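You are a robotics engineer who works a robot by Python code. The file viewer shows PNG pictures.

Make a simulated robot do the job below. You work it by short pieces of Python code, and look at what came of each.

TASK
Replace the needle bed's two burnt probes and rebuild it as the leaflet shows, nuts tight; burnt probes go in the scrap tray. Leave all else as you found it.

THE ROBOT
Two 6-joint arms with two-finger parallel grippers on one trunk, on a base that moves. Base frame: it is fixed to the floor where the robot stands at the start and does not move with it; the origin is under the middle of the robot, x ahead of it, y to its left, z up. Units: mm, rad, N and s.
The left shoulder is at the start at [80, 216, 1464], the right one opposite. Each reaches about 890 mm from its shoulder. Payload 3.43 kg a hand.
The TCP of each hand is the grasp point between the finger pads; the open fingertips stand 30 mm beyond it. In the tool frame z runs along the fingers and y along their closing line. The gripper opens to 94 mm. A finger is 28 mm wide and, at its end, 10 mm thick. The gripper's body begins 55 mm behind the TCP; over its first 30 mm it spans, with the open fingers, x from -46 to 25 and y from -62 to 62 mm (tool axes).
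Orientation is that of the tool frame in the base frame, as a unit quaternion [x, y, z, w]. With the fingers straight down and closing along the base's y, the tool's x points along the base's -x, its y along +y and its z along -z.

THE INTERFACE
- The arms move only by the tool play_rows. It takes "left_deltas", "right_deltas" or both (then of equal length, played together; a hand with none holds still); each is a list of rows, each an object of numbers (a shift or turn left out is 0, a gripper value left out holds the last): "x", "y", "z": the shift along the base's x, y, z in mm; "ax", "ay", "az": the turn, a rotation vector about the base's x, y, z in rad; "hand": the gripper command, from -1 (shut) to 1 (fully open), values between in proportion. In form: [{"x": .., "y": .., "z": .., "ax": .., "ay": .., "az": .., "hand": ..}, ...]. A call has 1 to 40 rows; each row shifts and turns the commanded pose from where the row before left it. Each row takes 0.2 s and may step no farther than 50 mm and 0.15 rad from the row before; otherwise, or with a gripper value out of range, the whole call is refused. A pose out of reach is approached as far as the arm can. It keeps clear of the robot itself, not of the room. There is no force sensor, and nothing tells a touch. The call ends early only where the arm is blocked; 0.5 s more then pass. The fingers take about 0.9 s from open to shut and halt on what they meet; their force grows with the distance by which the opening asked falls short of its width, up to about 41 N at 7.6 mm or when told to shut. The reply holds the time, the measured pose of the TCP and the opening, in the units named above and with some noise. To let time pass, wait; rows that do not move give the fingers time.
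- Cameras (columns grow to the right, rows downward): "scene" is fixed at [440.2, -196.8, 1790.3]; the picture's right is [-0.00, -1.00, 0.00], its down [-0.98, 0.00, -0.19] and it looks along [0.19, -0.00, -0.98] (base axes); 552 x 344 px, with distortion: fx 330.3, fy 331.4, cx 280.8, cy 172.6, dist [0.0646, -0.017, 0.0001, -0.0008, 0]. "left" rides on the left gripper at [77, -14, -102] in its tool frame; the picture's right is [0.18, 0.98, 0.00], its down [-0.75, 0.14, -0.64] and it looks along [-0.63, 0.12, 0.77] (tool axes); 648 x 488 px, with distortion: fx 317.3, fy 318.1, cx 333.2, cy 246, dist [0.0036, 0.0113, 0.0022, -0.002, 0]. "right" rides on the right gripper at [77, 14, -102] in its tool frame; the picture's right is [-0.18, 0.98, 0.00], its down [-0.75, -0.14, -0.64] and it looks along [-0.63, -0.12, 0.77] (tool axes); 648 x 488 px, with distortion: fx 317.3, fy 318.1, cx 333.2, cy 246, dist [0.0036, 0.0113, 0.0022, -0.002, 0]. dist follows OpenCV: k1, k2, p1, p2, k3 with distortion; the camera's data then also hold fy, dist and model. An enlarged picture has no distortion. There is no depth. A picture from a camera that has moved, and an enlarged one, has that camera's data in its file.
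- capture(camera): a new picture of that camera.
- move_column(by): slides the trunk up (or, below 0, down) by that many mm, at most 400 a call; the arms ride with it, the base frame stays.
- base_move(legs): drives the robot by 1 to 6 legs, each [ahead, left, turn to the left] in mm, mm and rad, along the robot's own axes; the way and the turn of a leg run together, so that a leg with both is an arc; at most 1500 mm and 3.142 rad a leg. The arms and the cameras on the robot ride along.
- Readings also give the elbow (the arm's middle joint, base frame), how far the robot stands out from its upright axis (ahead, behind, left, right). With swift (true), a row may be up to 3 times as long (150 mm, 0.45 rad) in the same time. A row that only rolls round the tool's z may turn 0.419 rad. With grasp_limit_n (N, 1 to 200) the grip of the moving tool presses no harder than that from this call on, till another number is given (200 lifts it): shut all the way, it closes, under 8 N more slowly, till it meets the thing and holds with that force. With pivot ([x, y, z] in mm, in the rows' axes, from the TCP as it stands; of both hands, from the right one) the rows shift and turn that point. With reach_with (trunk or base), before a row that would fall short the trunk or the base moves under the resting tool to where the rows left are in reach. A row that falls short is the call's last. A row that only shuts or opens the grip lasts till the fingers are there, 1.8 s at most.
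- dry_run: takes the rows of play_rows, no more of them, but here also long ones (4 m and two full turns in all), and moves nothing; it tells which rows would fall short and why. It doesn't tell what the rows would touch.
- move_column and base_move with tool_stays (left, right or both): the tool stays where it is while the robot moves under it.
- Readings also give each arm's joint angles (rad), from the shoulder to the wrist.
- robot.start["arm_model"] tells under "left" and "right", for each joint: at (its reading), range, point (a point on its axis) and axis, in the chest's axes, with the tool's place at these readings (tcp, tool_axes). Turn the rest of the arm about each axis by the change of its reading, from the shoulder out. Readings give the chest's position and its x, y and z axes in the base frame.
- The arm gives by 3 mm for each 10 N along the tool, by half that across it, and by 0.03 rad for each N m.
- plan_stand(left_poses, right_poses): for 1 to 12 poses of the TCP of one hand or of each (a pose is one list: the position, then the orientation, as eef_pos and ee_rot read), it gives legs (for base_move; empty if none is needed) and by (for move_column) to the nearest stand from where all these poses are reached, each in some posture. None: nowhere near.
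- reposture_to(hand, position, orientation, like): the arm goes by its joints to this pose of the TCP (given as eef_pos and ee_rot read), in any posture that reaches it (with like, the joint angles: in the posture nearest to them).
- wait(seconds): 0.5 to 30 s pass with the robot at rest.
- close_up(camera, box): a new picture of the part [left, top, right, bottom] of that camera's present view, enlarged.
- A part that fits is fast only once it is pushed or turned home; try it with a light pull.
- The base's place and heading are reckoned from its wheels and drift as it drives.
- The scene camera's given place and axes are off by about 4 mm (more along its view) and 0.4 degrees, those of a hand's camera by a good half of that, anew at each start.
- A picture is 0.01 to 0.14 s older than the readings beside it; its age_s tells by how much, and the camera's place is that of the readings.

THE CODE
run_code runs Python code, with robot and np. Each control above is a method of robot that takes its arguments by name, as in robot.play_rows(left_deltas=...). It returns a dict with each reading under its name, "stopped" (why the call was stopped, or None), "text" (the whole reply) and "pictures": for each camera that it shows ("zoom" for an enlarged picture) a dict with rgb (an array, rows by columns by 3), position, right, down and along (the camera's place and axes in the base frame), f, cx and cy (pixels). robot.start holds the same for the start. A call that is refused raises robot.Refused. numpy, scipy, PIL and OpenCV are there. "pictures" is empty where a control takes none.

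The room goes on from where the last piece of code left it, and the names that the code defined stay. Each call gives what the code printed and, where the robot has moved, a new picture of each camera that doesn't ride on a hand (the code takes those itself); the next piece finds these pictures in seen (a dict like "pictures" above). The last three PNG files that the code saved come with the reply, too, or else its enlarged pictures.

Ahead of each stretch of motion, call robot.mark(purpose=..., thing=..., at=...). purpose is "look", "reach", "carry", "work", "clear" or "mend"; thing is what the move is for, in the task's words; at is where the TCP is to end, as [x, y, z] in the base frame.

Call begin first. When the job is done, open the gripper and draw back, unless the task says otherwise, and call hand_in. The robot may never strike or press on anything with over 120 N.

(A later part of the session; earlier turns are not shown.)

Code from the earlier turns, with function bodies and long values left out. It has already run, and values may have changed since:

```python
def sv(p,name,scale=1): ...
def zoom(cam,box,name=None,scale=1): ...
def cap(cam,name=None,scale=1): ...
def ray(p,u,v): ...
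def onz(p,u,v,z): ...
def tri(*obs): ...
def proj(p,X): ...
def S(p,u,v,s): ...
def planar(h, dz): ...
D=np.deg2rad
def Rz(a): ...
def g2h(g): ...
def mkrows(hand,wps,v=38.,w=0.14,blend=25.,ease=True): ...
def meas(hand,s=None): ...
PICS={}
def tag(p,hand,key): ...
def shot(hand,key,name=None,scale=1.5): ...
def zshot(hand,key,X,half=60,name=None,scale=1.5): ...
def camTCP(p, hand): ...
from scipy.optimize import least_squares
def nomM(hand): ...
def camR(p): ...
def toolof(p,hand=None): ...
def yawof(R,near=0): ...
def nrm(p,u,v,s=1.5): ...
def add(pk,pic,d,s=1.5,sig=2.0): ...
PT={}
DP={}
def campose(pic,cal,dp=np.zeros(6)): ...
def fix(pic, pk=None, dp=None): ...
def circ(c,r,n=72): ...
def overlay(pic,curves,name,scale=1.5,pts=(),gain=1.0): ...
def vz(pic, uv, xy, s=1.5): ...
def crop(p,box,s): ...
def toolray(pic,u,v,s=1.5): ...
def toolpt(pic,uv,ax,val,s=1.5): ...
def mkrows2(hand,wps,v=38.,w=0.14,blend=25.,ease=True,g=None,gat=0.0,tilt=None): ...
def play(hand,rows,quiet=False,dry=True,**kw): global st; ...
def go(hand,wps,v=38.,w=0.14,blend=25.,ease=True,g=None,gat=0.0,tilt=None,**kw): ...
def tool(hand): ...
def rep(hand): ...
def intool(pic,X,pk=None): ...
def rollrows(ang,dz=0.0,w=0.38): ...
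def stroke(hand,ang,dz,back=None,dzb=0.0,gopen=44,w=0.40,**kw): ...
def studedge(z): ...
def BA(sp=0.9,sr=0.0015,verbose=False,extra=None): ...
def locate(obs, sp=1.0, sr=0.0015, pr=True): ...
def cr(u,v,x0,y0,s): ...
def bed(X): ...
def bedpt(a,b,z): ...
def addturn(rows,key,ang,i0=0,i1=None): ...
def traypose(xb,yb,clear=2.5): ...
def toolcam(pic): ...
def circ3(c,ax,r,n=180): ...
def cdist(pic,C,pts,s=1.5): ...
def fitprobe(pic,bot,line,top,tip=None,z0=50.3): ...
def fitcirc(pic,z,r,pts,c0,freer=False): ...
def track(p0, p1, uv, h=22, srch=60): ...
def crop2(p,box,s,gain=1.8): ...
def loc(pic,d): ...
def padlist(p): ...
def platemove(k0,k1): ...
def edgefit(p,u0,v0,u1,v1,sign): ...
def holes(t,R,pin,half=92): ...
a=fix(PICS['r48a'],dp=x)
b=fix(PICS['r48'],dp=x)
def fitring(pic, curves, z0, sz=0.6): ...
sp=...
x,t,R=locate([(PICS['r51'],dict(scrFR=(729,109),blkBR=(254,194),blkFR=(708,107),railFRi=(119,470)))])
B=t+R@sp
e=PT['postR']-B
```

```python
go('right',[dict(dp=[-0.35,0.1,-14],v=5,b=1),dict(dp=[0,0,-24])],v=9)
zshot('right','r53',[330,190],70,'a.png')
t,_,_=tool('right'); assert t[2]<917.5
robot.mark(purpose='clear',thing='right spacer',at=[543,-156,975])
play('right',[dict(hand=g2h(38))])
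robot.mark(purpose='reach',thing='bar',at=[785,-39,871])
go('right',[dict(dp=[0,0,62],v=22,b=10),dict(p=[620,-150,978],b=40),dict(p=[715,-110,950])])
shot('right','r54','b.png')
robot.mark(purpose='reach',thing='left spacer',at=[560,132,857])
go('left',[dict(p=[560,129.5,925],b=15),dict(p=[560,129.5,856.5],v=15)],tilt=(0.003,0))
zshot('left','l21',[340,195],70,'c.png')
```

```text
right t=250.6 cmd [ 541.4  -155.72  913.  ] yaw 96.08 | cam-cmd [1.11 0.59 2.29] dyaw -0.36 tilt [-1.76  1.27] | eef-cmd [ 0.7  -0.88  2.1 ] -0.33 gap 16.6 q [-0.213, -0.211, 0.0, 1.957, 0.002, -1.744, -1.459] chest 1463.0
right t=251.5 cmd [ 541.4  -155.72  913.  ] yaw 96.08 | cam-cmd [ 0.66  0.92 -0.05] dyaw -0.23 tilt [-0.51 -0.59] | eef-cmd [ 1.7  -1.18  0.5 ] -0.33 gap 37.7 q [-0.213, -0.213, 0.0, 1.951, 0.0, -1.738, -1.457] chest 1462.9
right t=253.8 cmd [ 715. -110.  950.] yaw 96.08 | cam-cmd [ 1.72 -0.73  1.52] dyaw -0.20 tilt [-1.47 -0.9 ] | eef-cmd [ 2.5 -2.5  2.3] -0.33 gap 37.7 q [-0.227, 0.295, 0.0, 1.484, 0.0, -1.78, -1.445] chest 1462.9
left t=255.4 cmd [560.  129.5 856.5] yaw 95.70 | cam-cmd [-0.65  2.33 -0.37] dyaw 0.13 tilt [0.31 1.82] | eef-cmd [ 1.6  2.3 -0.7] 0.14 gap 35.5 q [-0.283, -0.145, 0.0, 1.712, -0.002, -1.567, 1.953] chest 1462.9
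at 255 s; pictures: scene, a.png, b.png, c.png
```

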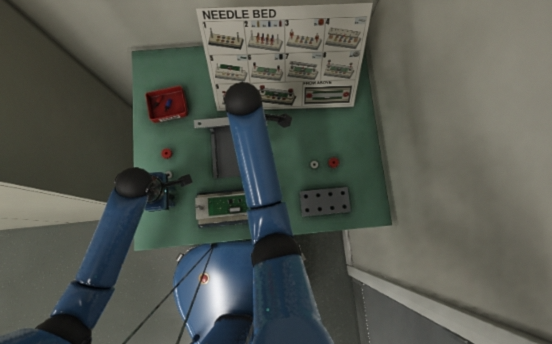

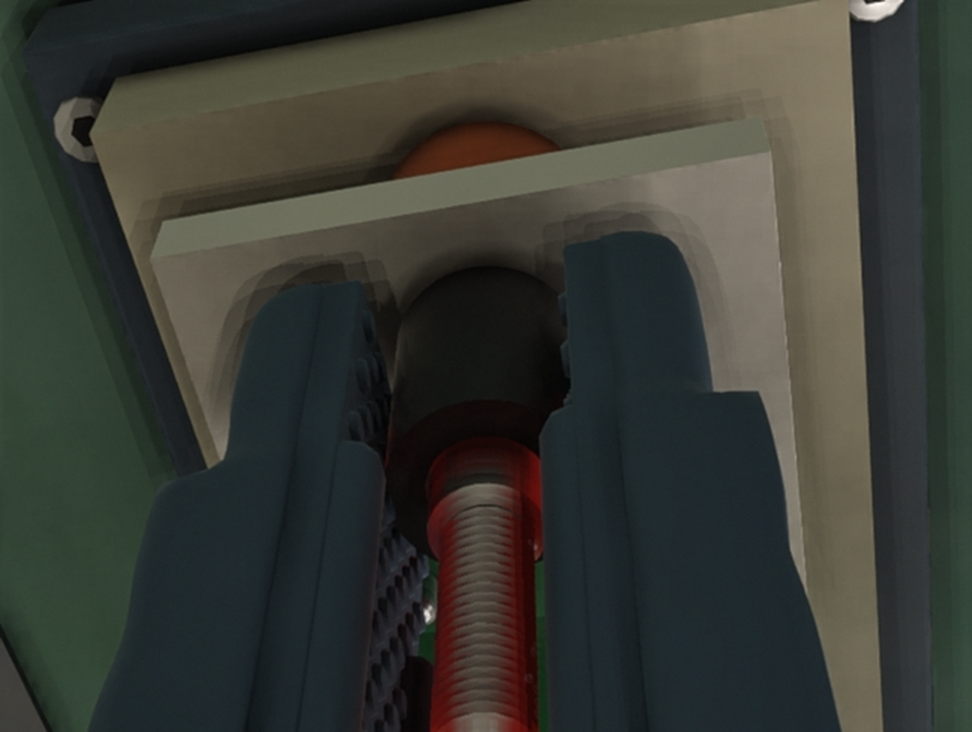

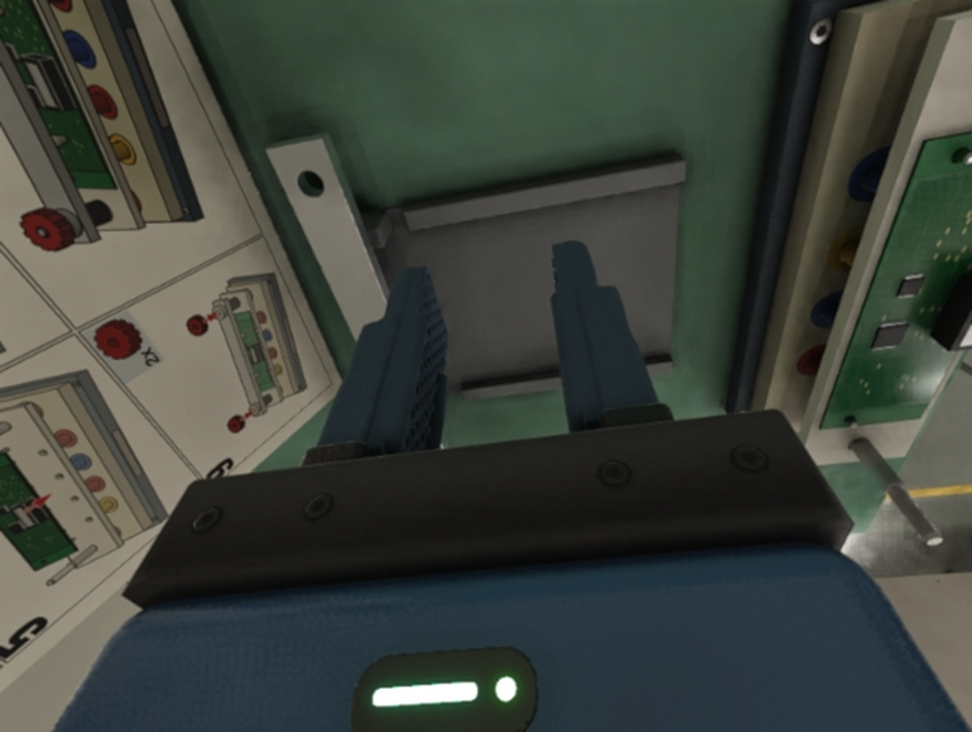

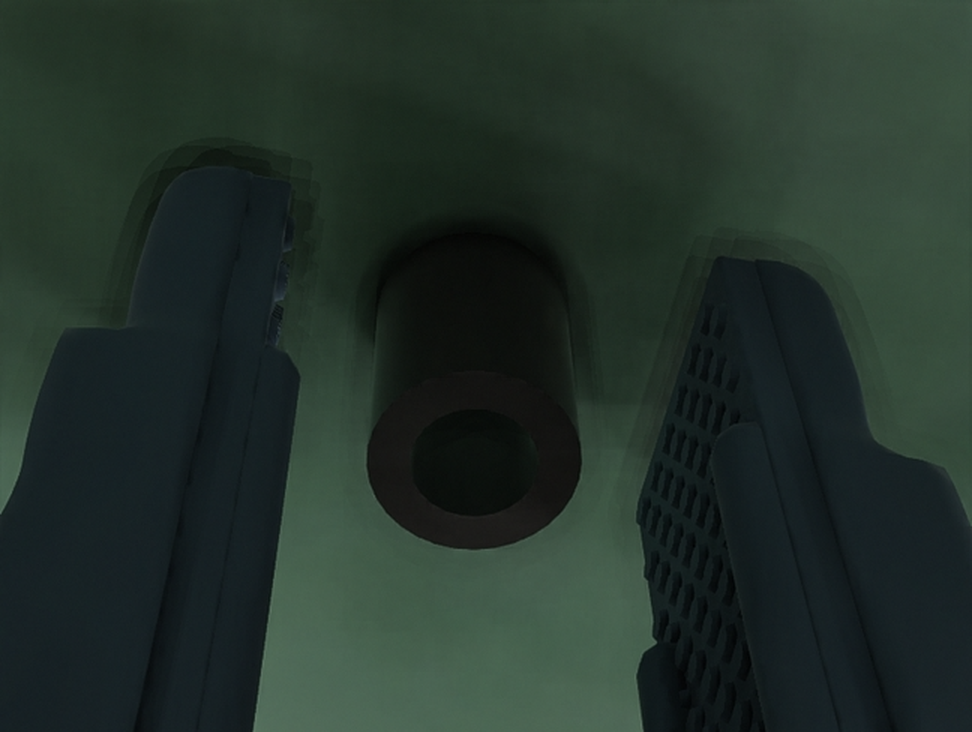

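```python
zshot('right','r54a',[230,130],60); 
play('left',[dict(x=0.6),dict(hand=-1)])
zshot('left','l22',[340,195],70)
robot.mark(purpose='carry',thing='left spacer',at=[525,27.4,914])
go('left',[dict(dp=[0,0,75],b=30),dict(p=[545,80,983],b=30),dict(p=[525.2,25.3,983],b=5),dict(p=[525.2,25.3,977],v=8)])
zshot('left','l23',[335,150],90,'b.png'); zshot('left','l23z',[340,185],50,'c.png')
```

```text
left t=256.5 cmd [560.6 129.5 856.5] yaw 95.70 | cam-cmd [-1.15  2.31 -0.31] dyaw 0.12 tilt [1.19 1.56] | eef-cmd [ 1.1  2.2 -0.6] 0.14 gap 16.8 q [-0.283, -0.145, 0.0, 1.714, -0.002, -1.567, 1.953] chest 1462.9
left t=258.6 cmd [525.2  25.3 977. ] yaw 95.70 | cam-cmd [0.83 1.41 0.55] dyaw 0.11 tilt [ 0.85 -0.41] | eef-cmd [0.7 1.2 1.1] 0.14 gap 16.8 q [-0.635, -0.077, 0.0, 2.026, -0.002, -1.948, 2.307] chest 1462.9
at 259 s; pictures: scene, b.png, c.png
```

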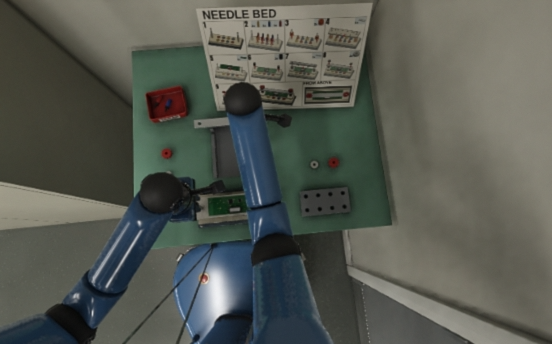

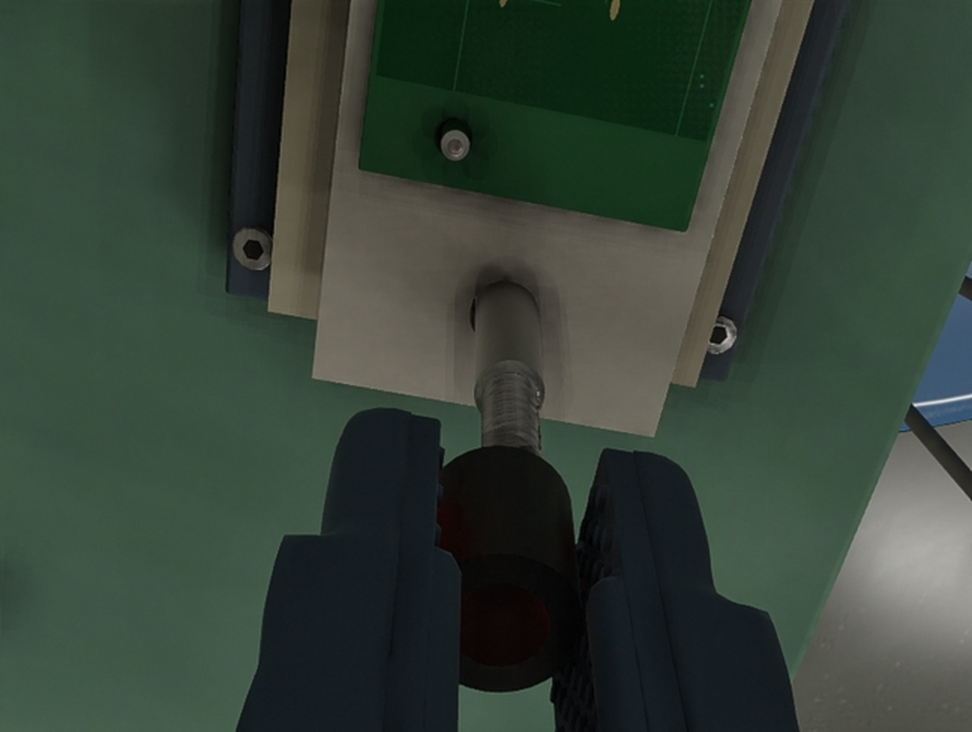

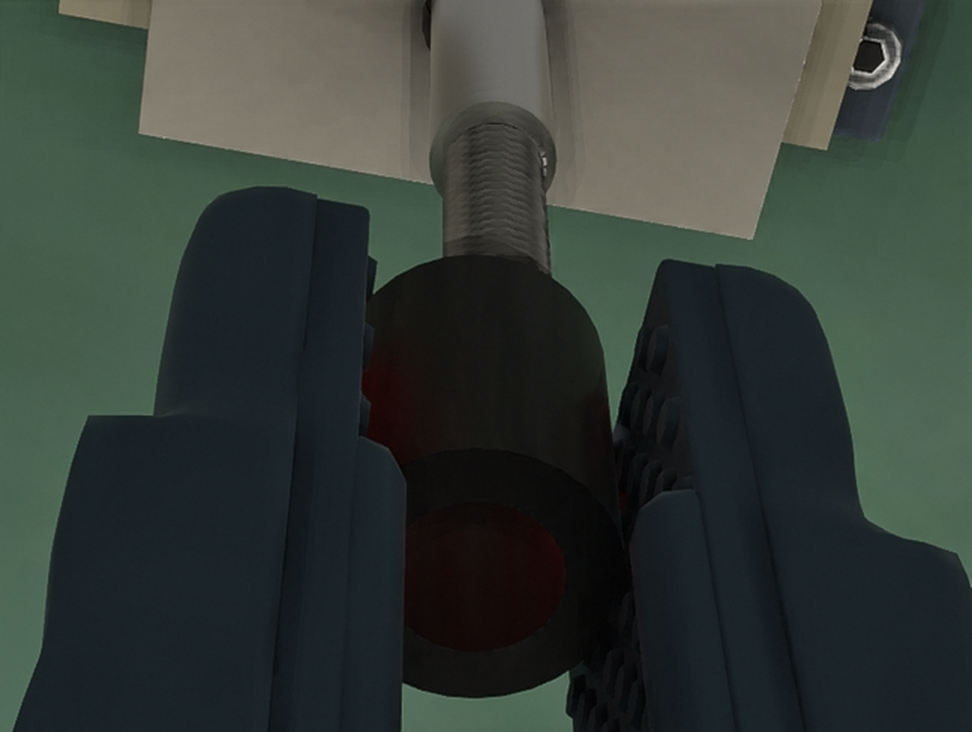

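```python
sp=fitring(PICS['l23z'],[(0,9,[(375,293),(420,265),(475,255),(530,264),(575,298),(600,345)]),(24,9,[(405,683),(470,697),(530,690),(570,668),(440,452),(500,451)]),(24,5.4,[(415,631),(480,651),(540,627),(565,575),(480,503)])],36.2)
x,t,R=locate([(PICS['l23'],dict(scrBL=(253,249),blkBL=(268,311),blkFL=(695,387),scrFL=(718,335)))])
B=t+R@sp; e=PT['postL']-B; print(B,e); assert np.linalg.norm(e[:2])<2.5
robot.mark(purpose='work',thing='left spacer',at=[525,27.4,914])
go('left',[dict(dp=[e[0]*0.8,e[1]*0.8,-2],v=3,b=1),dict(dp=[0,0,-25])],v=8)
zshot('left','l24',[335,165],90,'b.png')
```

```text
in tool [-0.67 -0.43 37.35] res [-0.54 -0.56 -0.34  0.89 -0.17 -0.51 -0.6  -0.55  0.4  -0.66 -0.06 -0.67 -0.77 -0.14 -0.46 -0.3  -0.67  1.91]
locate res [ 0.02  0.43 -0.01 -0.23 -0.36  0.03  0.14 -0.01] TCP [526.37  27.47 977.66] -cmd [1.17 2.17 0.66] yaw 95.81 tilt [ 0.95 -0.16]
[526.77  28.18 940.31] [-1.85 -0.8  -3.82]
left t=260.2 cmd [523.72  24.66 950.  ] yaw 95.70 | cam-cmd [ 0.12  3.59 -0.37] dyaw 0.21 tilt [3.29 1.33] | eef-cmd [-0.52  2.74  0.6 ] 0.14 gap 16.8 q [-0.641, -0.099, 0.0, 1.963, -0.002, -1.862, 2.311] chest 1462.9
at 260 s; pictures: scene, b.png
```

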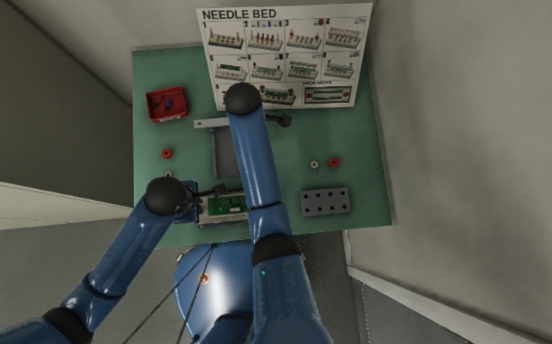

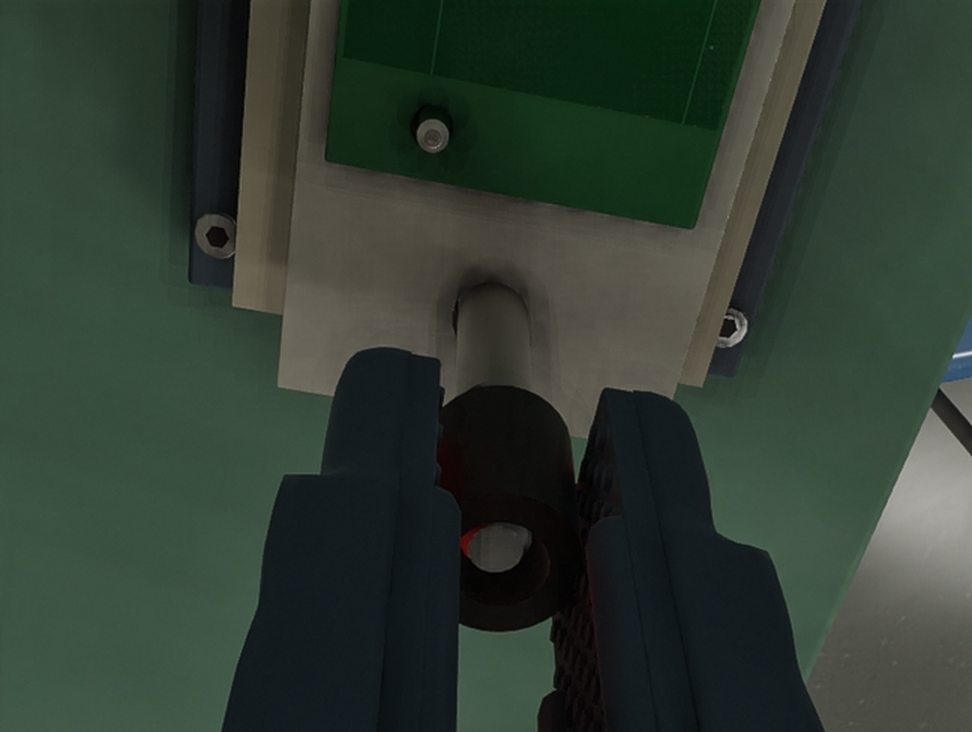

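```python
x,t,R=locate([(PICS['l24'],dict(scrBL=(217,237),blkBL=(232,306),blkFL=(703,387),postL=(496,549)))])
B=t+R@sp; e=PT['postL']-B; print(B,e); assert np.linalg.norm(e[:2])<2.5
go('left',[dict(dp=[e[0]*0.7,e[1]*0.7,-10],v=4,b=1),dict(dp=[0,0,-(B[2]-877.7)+10-1.0])],v=9)
zshot('left','l25',[340,195],70,'a.png')
t,_,_=tool('left'); assert t[2]<917.5
robot.mark(purpose='clear',thing='left spacer',at=[525,27,975])
play('left',[dict(hand=g2h(40))])
robot.mark(purpose='reach',thing='left washer',at=[625,155,955])
go('left',[dict(dp=[0,0,62],v=22,b=10),dict(p=[570,100,975],b=35),dict(p=[622,165,955])])
sv(PICS['r54a'],'b.png',1.5); zoom('scene',[185,170,295,240],'c.png',1.5)
```

```text
locate res [ 0.16 -0.53  0.11 -0.63 -0.15  0.34 -0.04  0.6 ] TCP [523.65  28.21 950.08] -cmd [-0.07  3.56  0.08] yaw 95.89 tilt [3.18 0.78]
[524.13  28.95 912.74] [ 0.79 -1.58 23.75]
left t=261.7 cmd [524.28  23.56 913.96] yaw 95.70 | cam-cmd [1.21 2.16 0.35] dyaw 0.21 tilt [2.75 0.93] | eef-cmd [-0.58  2.84 -0.36] 0.14 gap 16.8 q [-0.644, -0.105, 0.0, 1.855, -0.003, -1.751, 2.314] chest 1463.0
left t=262.7 cmd [524.28  23.56 913.96] yaw 95.70 | cam-cmd [0.42 0.81 0.44] dyaw 0.13 tilt [ 1.8  -0.83] | eef-cmd [ 0.82  0.74 -0.66] 0.14 gap 39.6 q [-0.646, -0.105, 0.0, 1.852, -0.003, -1.745, 2.316] chest 1462.9
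left t=265.0 cmd [622. 165. 955.] yaw 95.70 | cam-cmd [-0.53  2.62  2.35] dyaw 0.12 tilt [ 2.41 -1.28] | eef-cmd [-1.4  2.1  2.2] 0.14 gap 39.6 q [-0.136, 0.009, 0.0, 1.871, 0.0, -1.878, 1.806] chest 1462.9
at 265 s; pictures: scene, a.png, b.png, c.png
```

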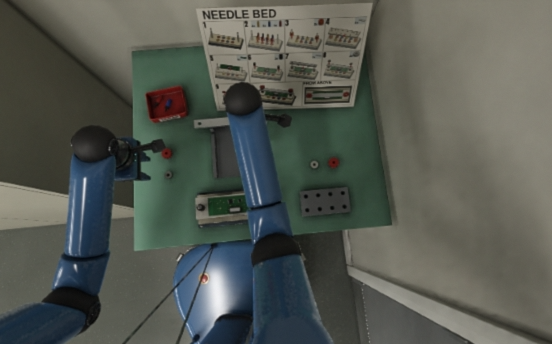

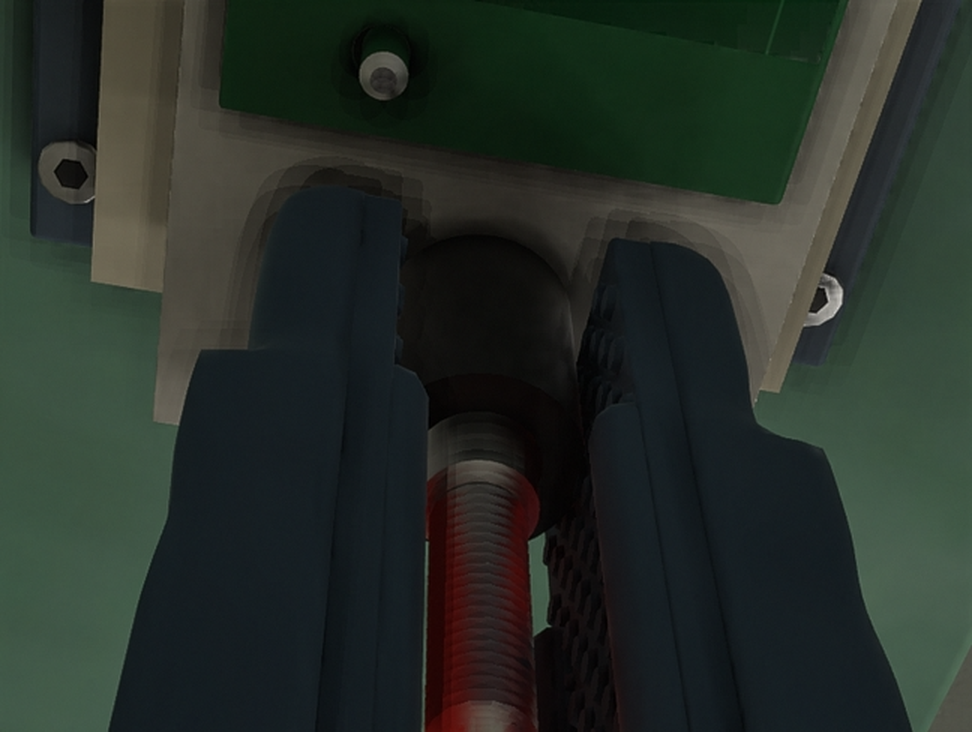

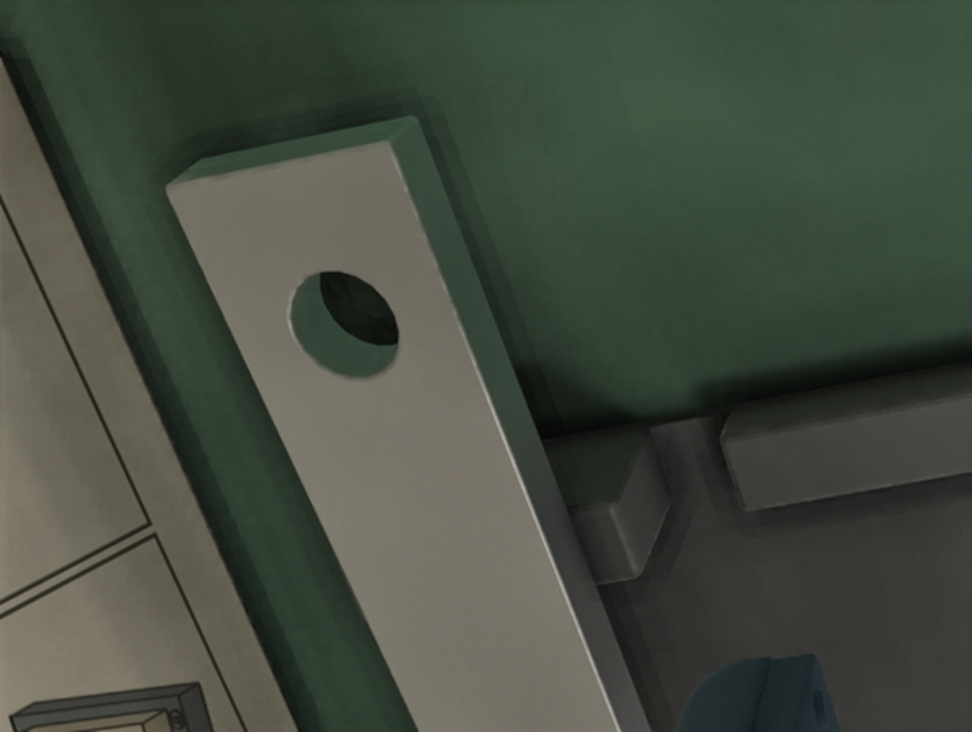

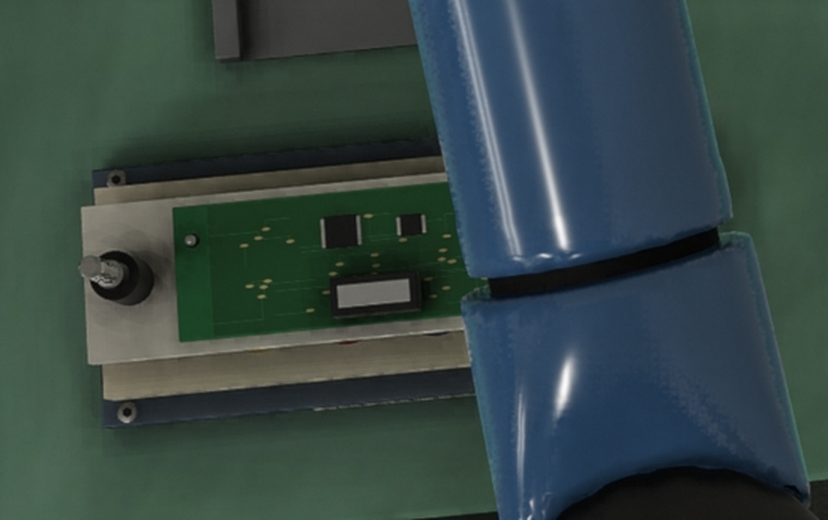

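```python
add('r54',PICS['r54a'],dict(barholeR=(344,325),railBRi=(746,510),railBRo=(724,437),blkR_fi=(637,578),blkR_fo=(612,503)))
add('r54',PICS['r54'],dict(scrBR=(820,32),postL=(934,541),railFRi=(685,182),railFLo=(672,373),railBLo=(465,397)),sig=1.2)
add('r44',PICS['r44L'],dict(barholeL=(396,536),railBLi=(474,297),railBLo=(503,333),blkL_fi=(383,349))); add('r44',PICS['r44R'],dict(railFRi=(869,313),railFRo=(836,222)))
BA(); print(PT['barholeR'],PT['barholeL'])
BM=(PT['barholeR']+PT['barholeL'])/2
robot.mark(purpose='reach',thing='bar',at=[BM[0],BM[1],871])
go('right',[dict(p=[760,-62,950],b=20),dict(p=[BM[0]-0.5,BM[1]-1,925])],v=25,g=42)
shot('right','r55','a.png'); zshot('right','r55a',[300,50],50,'b.png'); zshot('right','r55b',[335,265],50,'c.png')
```

```text
rms 0.52 worst [('r54', 'railBLo', 3.0), ('r9', 'blkBR', 2.5), ('r3', 'plBR', 2.3), ('r9', 'blkR_fi', 2.0)]
calR [ 2.69  1.18 -3.03  0.94 -0.87 -2.55] calL [-0.86 -2.17  1.21  1.39 -4.    4.26] sdL [0.55 0.54 0.63 1.4  1.78 1.68]
[ 794.31 -129.73  853.4 ] [775.98  52.92 853.4 ]
right t=266.5 cmd [784.64 -39.41 925.  ] yaw 96.08 | cam-cmd [ 1.84 -0.16 -0.32] dyaw -0.27 tilt [-0.8  -0.22] | eef-cmd [ 0.56 -0.89 -1.1 ] -0.33 gap 41.7 q [-0.328, 0.576, 0.0, 0.955, 0.0, -1.532, -1.344] chest 1462.9
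at 266 s; pictures: scene, a.png, b.png, c.png
```

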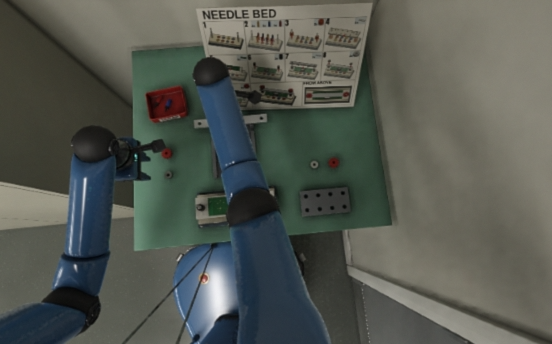

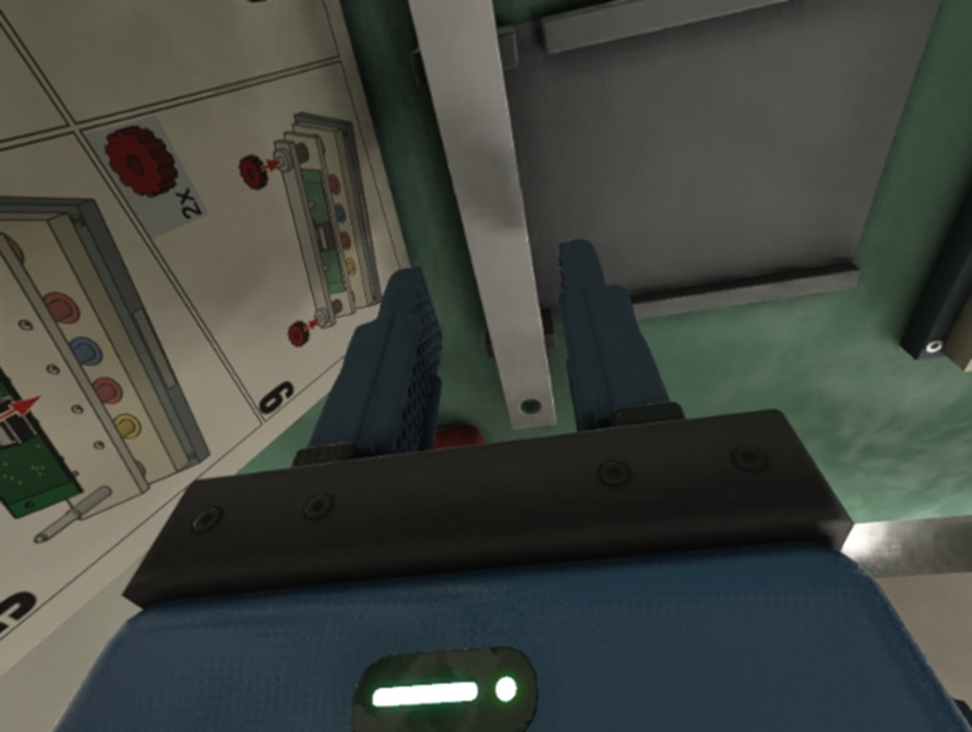

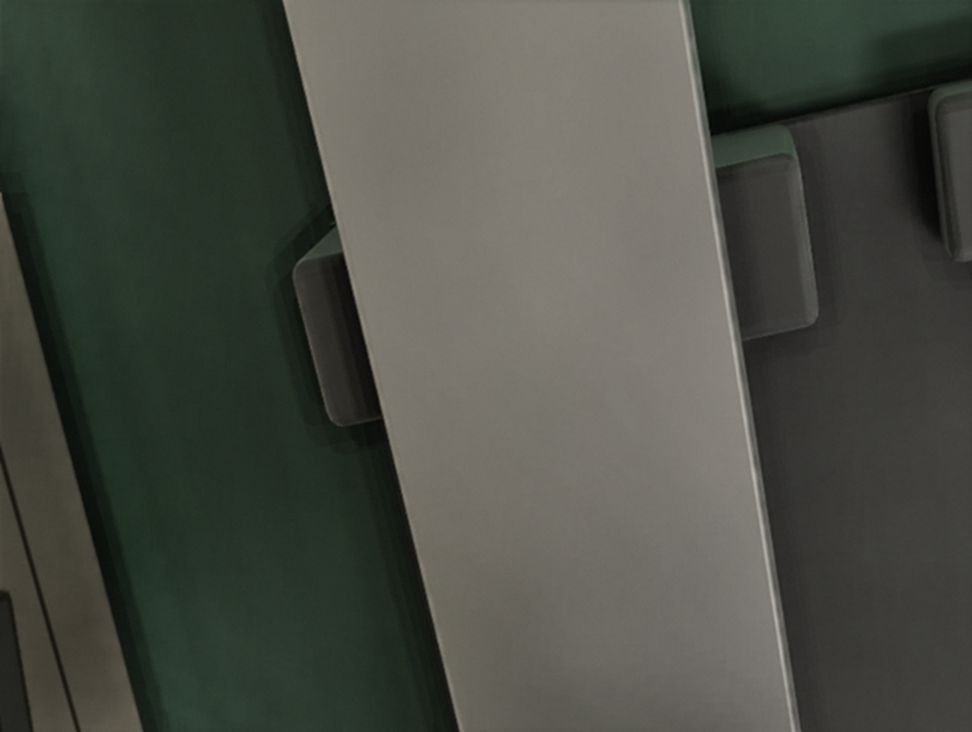

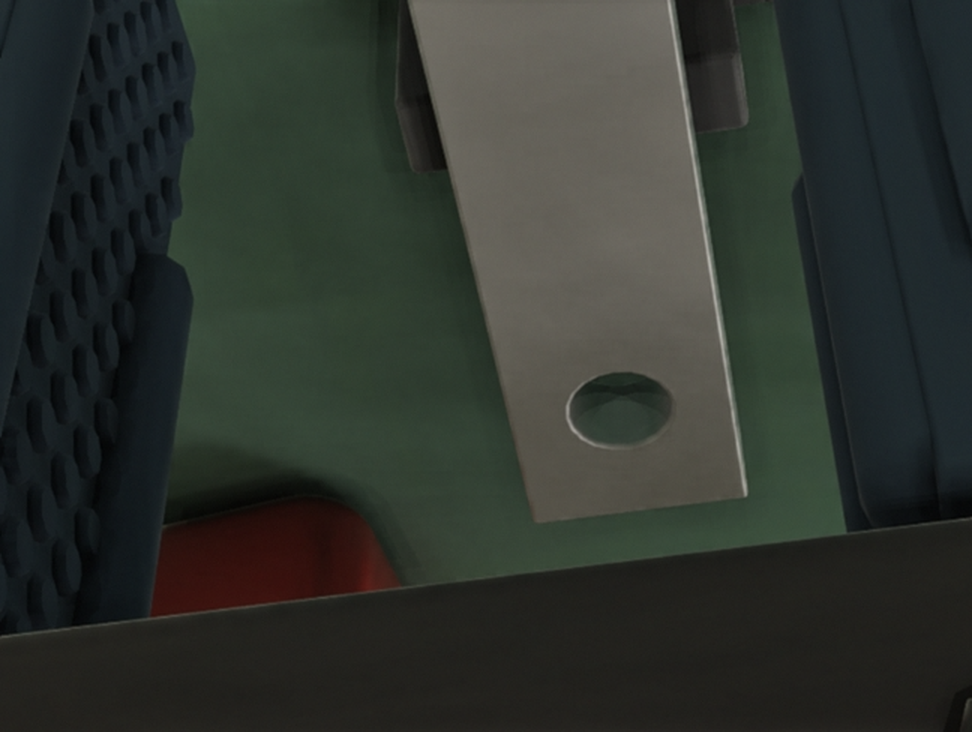

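```python
add('r55',PICS['r55b'],dict(barholeL=(620,410),blkL_fo=(749,125),blkL_bo=(412,173)))
add('r55',PICS['r55a'],dict(blkR_fo=(795,153),blkR_fi=(819,324),blkR_bo=(293,262),blkR_bi=(333,428)))
add('r55',PICS['r55'],dict(railBRi=(549,54),railFLo=(857,288),scrBL=(934,347)),sig=1.2)
BA(); BM=(PT['barholeR']+PT['barholeL'])/2; print(PT['barholeR'],PT['barholeL'],BM)
t=toolof(PICS['r55'])[0]+DP['r55'][:3]; e=np.r_[BM[:2],871.5]-t; print(t,e)
go('right',[dict(dp=[e[0],e[1],-20],v=18,b=4),dict(dp=[0,0,e[2]+20])],v=13)
play('right',[dict(hand=-1)])
shot('right','r56','a.png'); zshot('right','r56a',[300,60],55,'b.png'); zshot('right','r56b',[560,240],55,'c.png')
```

```text
rms 0.52 worst [('r54', 'railBLo', 3.0), ('r9', 'blkBR', 2.5), ('r3', 'plBR', 2.3), ('r9', 'blkR_fi', 2.0)]
calR [ 2.73  1.26 -3.03  1.   -0.96 -2.4 ] calL [-0.87 -2.19  1.21  1.19 -4.16  4.1 ] sdL [0.54 0.54 0.63 1.4  1.77 1.64]
[ 794.39 -129.77  853.36] [776.02  52.95 853.52] [785.21 -38.41 853.44]
[785.17 -39.67 924.09] [  0.03   1.26 -52.59]
right t=267.8 cmd [784.68 -38.14 872.41] yaw 96.08 | cam-cmd [ 0.89 -1.25 -1.45] dyaw -0.30 tilt [-1.41 -0.4 ] | eef-cmd [ 0.82 -0.86 -0.81] -0.33 gap 41.7 q [-0.332, 0.648, 0.0, 0.653, 0.0, -1.3, -1.34] chest 1462.9
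right t=269.4 cmd [784.68 -38.14 872.41] yaw 96.08 | cam-cmd [ 0.36 -1.44 -1.04] dyaw -0.30 tilt [-1.73 -0.28] | eef-cmd [ 0.32 -1.06 -0.41] -0.33 gap 23.3 q [-0.332, 0.644, 0.0, 0.661, 0.0, -1.306, -1.34] chest 1462.9
at 269 s; pictures: scene, a.png, b.png, c.png
```

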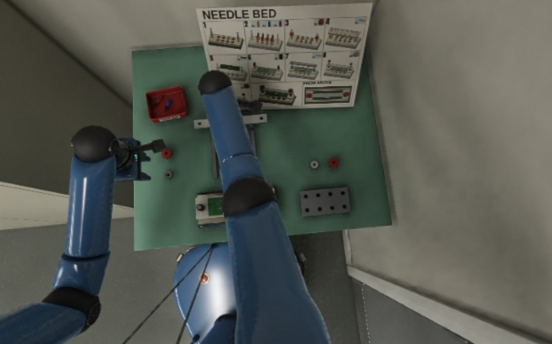

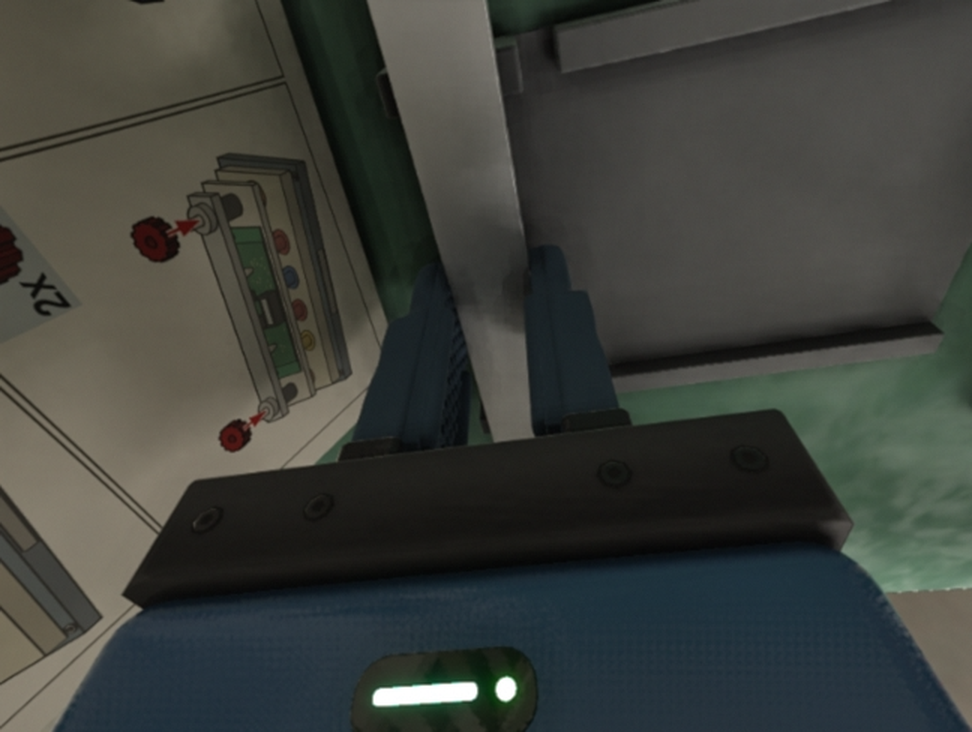

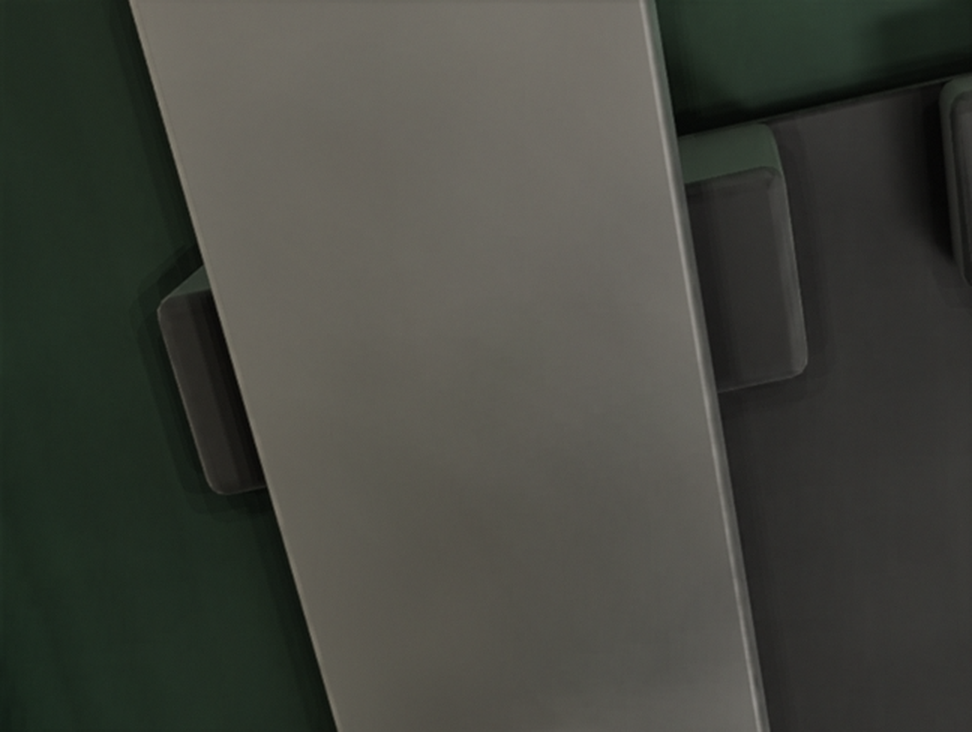

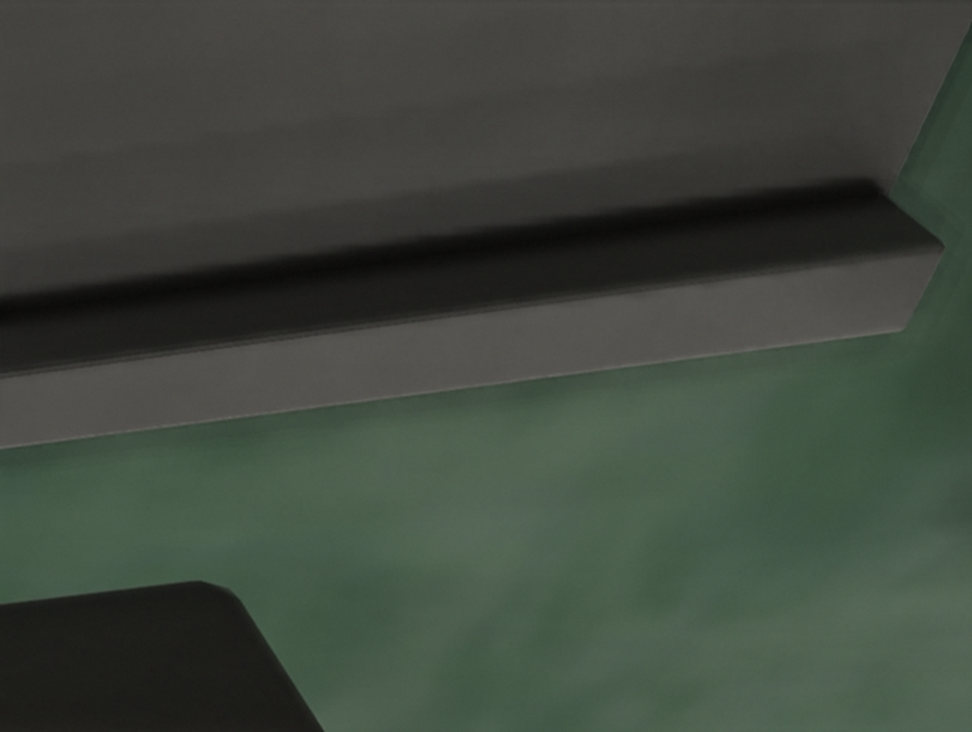

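```python
import inspect
x,t,R=locate([(PICS['r56a'],{'blkR_fo':(779,168),'blkR_fi':(807,374),'blkR_bo':(157,305),'blkR_bi':(213,495)}),(PICS['r56b'],{'railFLi':(945,246),'railFLo':(905,331)}),(PICS['r56'],{'railBRi':(562,73)})])
BM=np.array([785.21,-38.41,853.44])
barin=R.T@(BM-t); print(barin)
print('holes in tool',R.T@(PT['barholeR']-t),R.T@(PT['barholeL']-t))
p=shot('right','r57','a.png')
zoom('scene',[130,130,330,260],'b.png',1.5)
```

```text
locate res [ 0.07  0.75 -0.39 -0.07  0.34 -1.74  0.06  1.19 -0.99 -0.28  1.12  0.36 -0.4   0.14] TCP [784.69 -37.9  871.62] -cmd [ 0.01  0.24 -0.79] yaw 95.75 tilt [-2.01  0.06]
[ 0.57 -0.5  18.18]
holes in tool [92.38 -0.48 18.24] [-91.26  -0.52  18.12]
at 269 s; pictures: a.png, b.png
```

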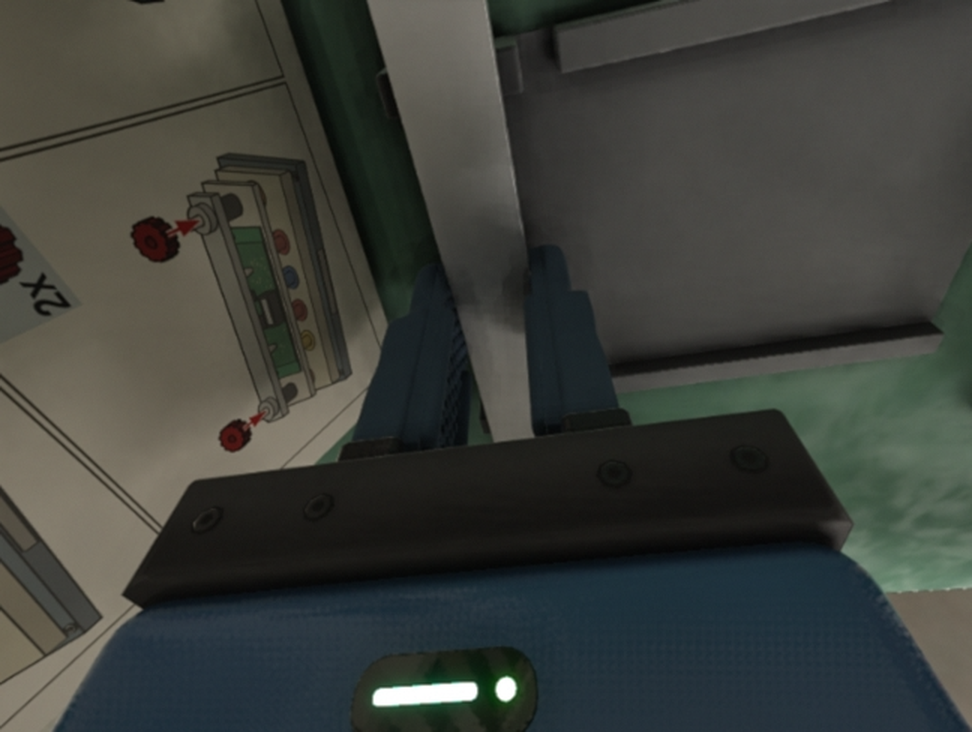

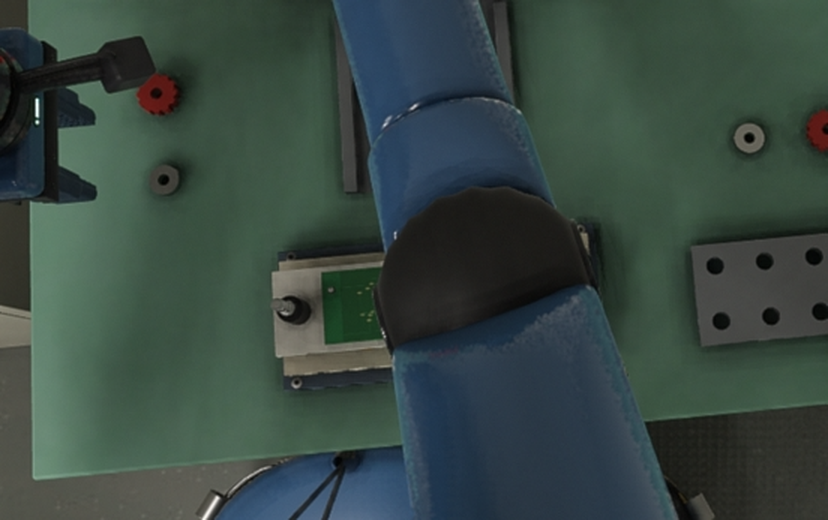

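```python
MID=np.array([534.15,-64.09])
robot.mark(purpose='carry',thing='bar',at=[533.6,-63.6,929.4])
go('right',[dict(p=[784.7,-38.1,915]),dict(p=[690,-47.7,976]),dict(p=[560,-60.9,976]),dict(p=[532.9,-63.6,969],yaw=D(96.06),b=8)])
p=shot('right','r58','a.png')
zshot('right','r58a',[110,240],75,'b.png'); zshot('right','r58b',[110,75],70,'c.png')
print(tool('right'))
```

```text
right t=271.9 cmd [532.9 -63.6 969. ] yaw 96.06 | cam-cmd [-0.24  0.02  3.17] dyaw -0.30 tilt [-0.76 -0.29] | eef-cmd [ 0.1 -1.5  2.4] -0.31 gap 23.3 q [-0.522, -0.12, 0.0, 2.051, 0.0, -1.93, -1.15] chest 1462.9
(array([532.66, -63.58, 972.17]), np.float64(1.6713136450212722), array([[ 0.1 , -0.99, -0.  ],
       [-0.99, -0.1 , -0.  ],
       [ 0.  ,  0.  , -1.  ]]))
at 272 s; pictures: scene, a.png, b.png, c.png
```

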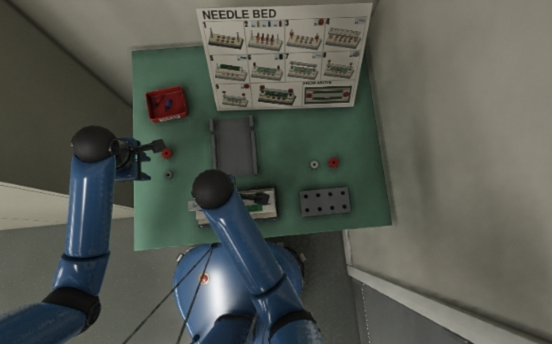

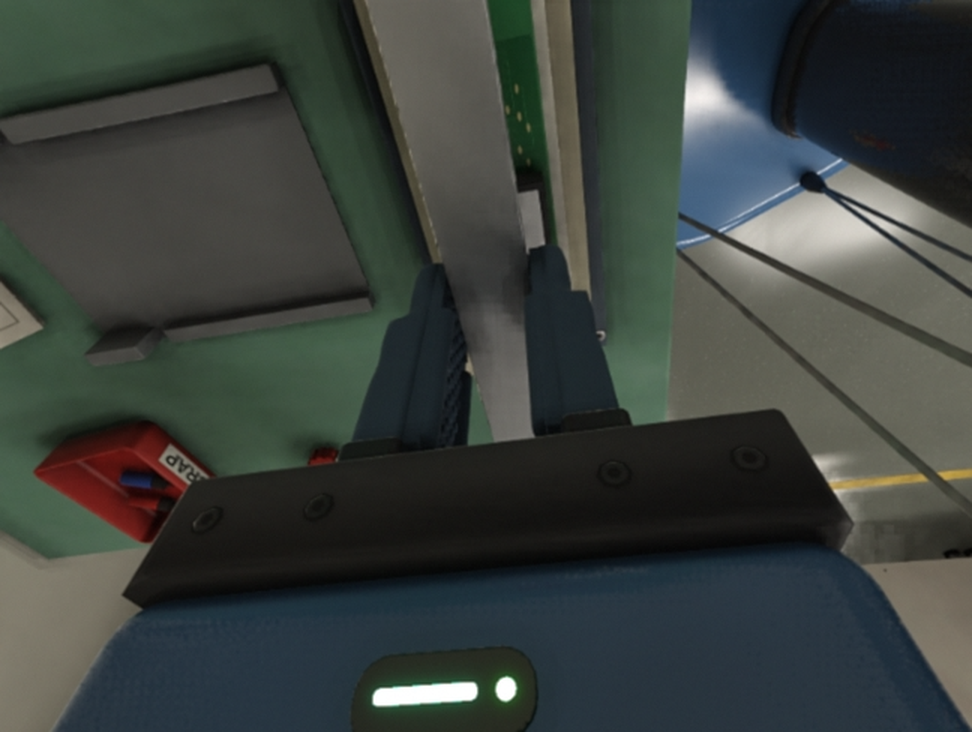

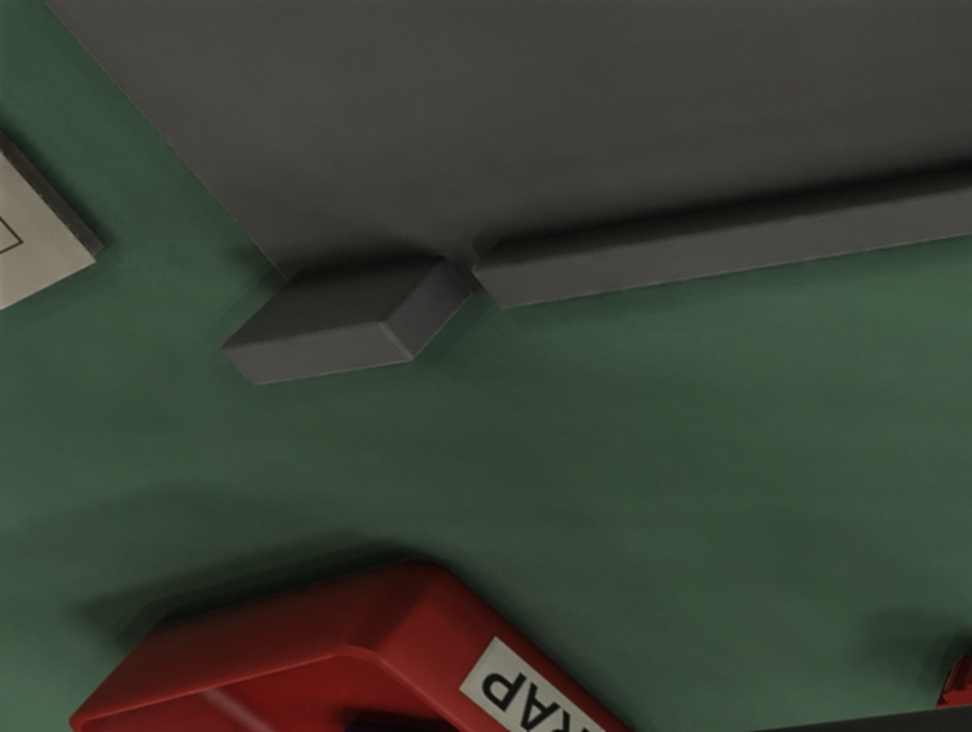

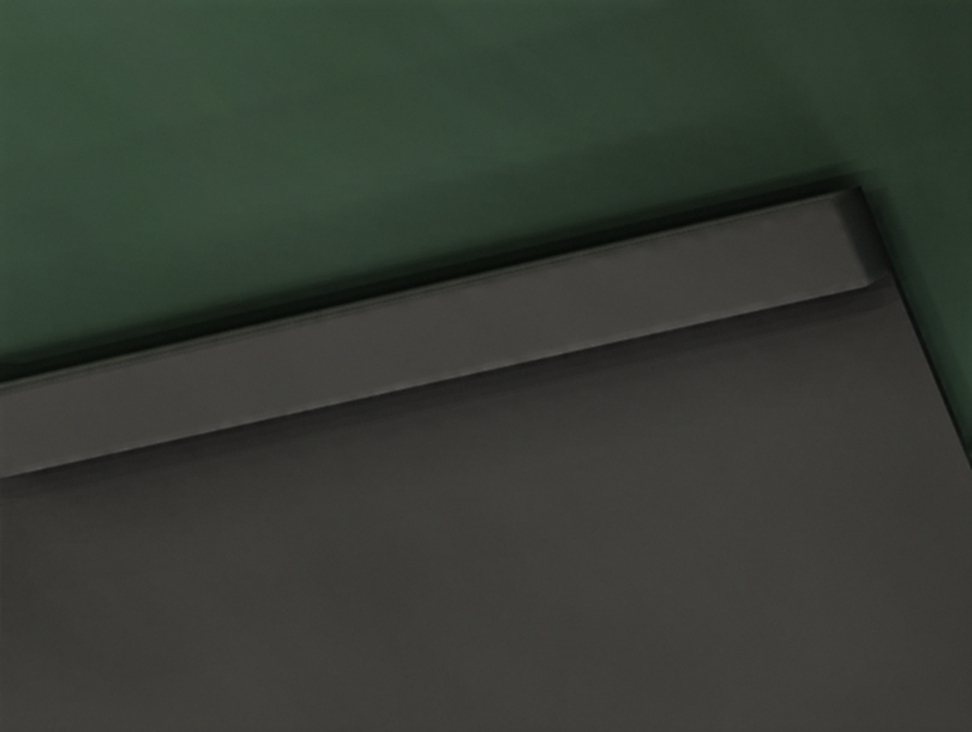

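```python
x,t,R=locate([(PICS['r58a'],{'blkL_fi':(383,322),'blkL_fo':(413,359),'blkL_bi':(221,349),'blkL_bo':(256,384),'railBLi':(472,269),'railBLo':(502,307)}),(PICS['r58b'],{'railFRo':(834,193),'railFRi':(869,286)})])
pin=barin+[0,0,9.7]
h=holes(t,R,pin,91.85); print(h[0]-PT['postR'],h[1]-PT['postL'])
zshot('right','r58c',[400,222],40,'a.png')
zoom('scene',[185,170,295,240],'b.png',1.5)
pl=shot('left','l58','c.png')
```

```text
locate res [ 0.7  -0.43 -0.9  -0.14  0.57 -0.16 -1.12 -0.24  0.88  0.58 -0.09 -0.46  0.33  1.83 -0.73 -1.34] TCP [533.89 -63.29 971.46] -cmd [0.99 0.31 2.46] yaw 95.73 tilt [-0.92 -0.35]
[0.24 0.37 7.08] [0.38 0.23 7.1 ]
at 272 s; pictures: a.png, b.png, c.png
```

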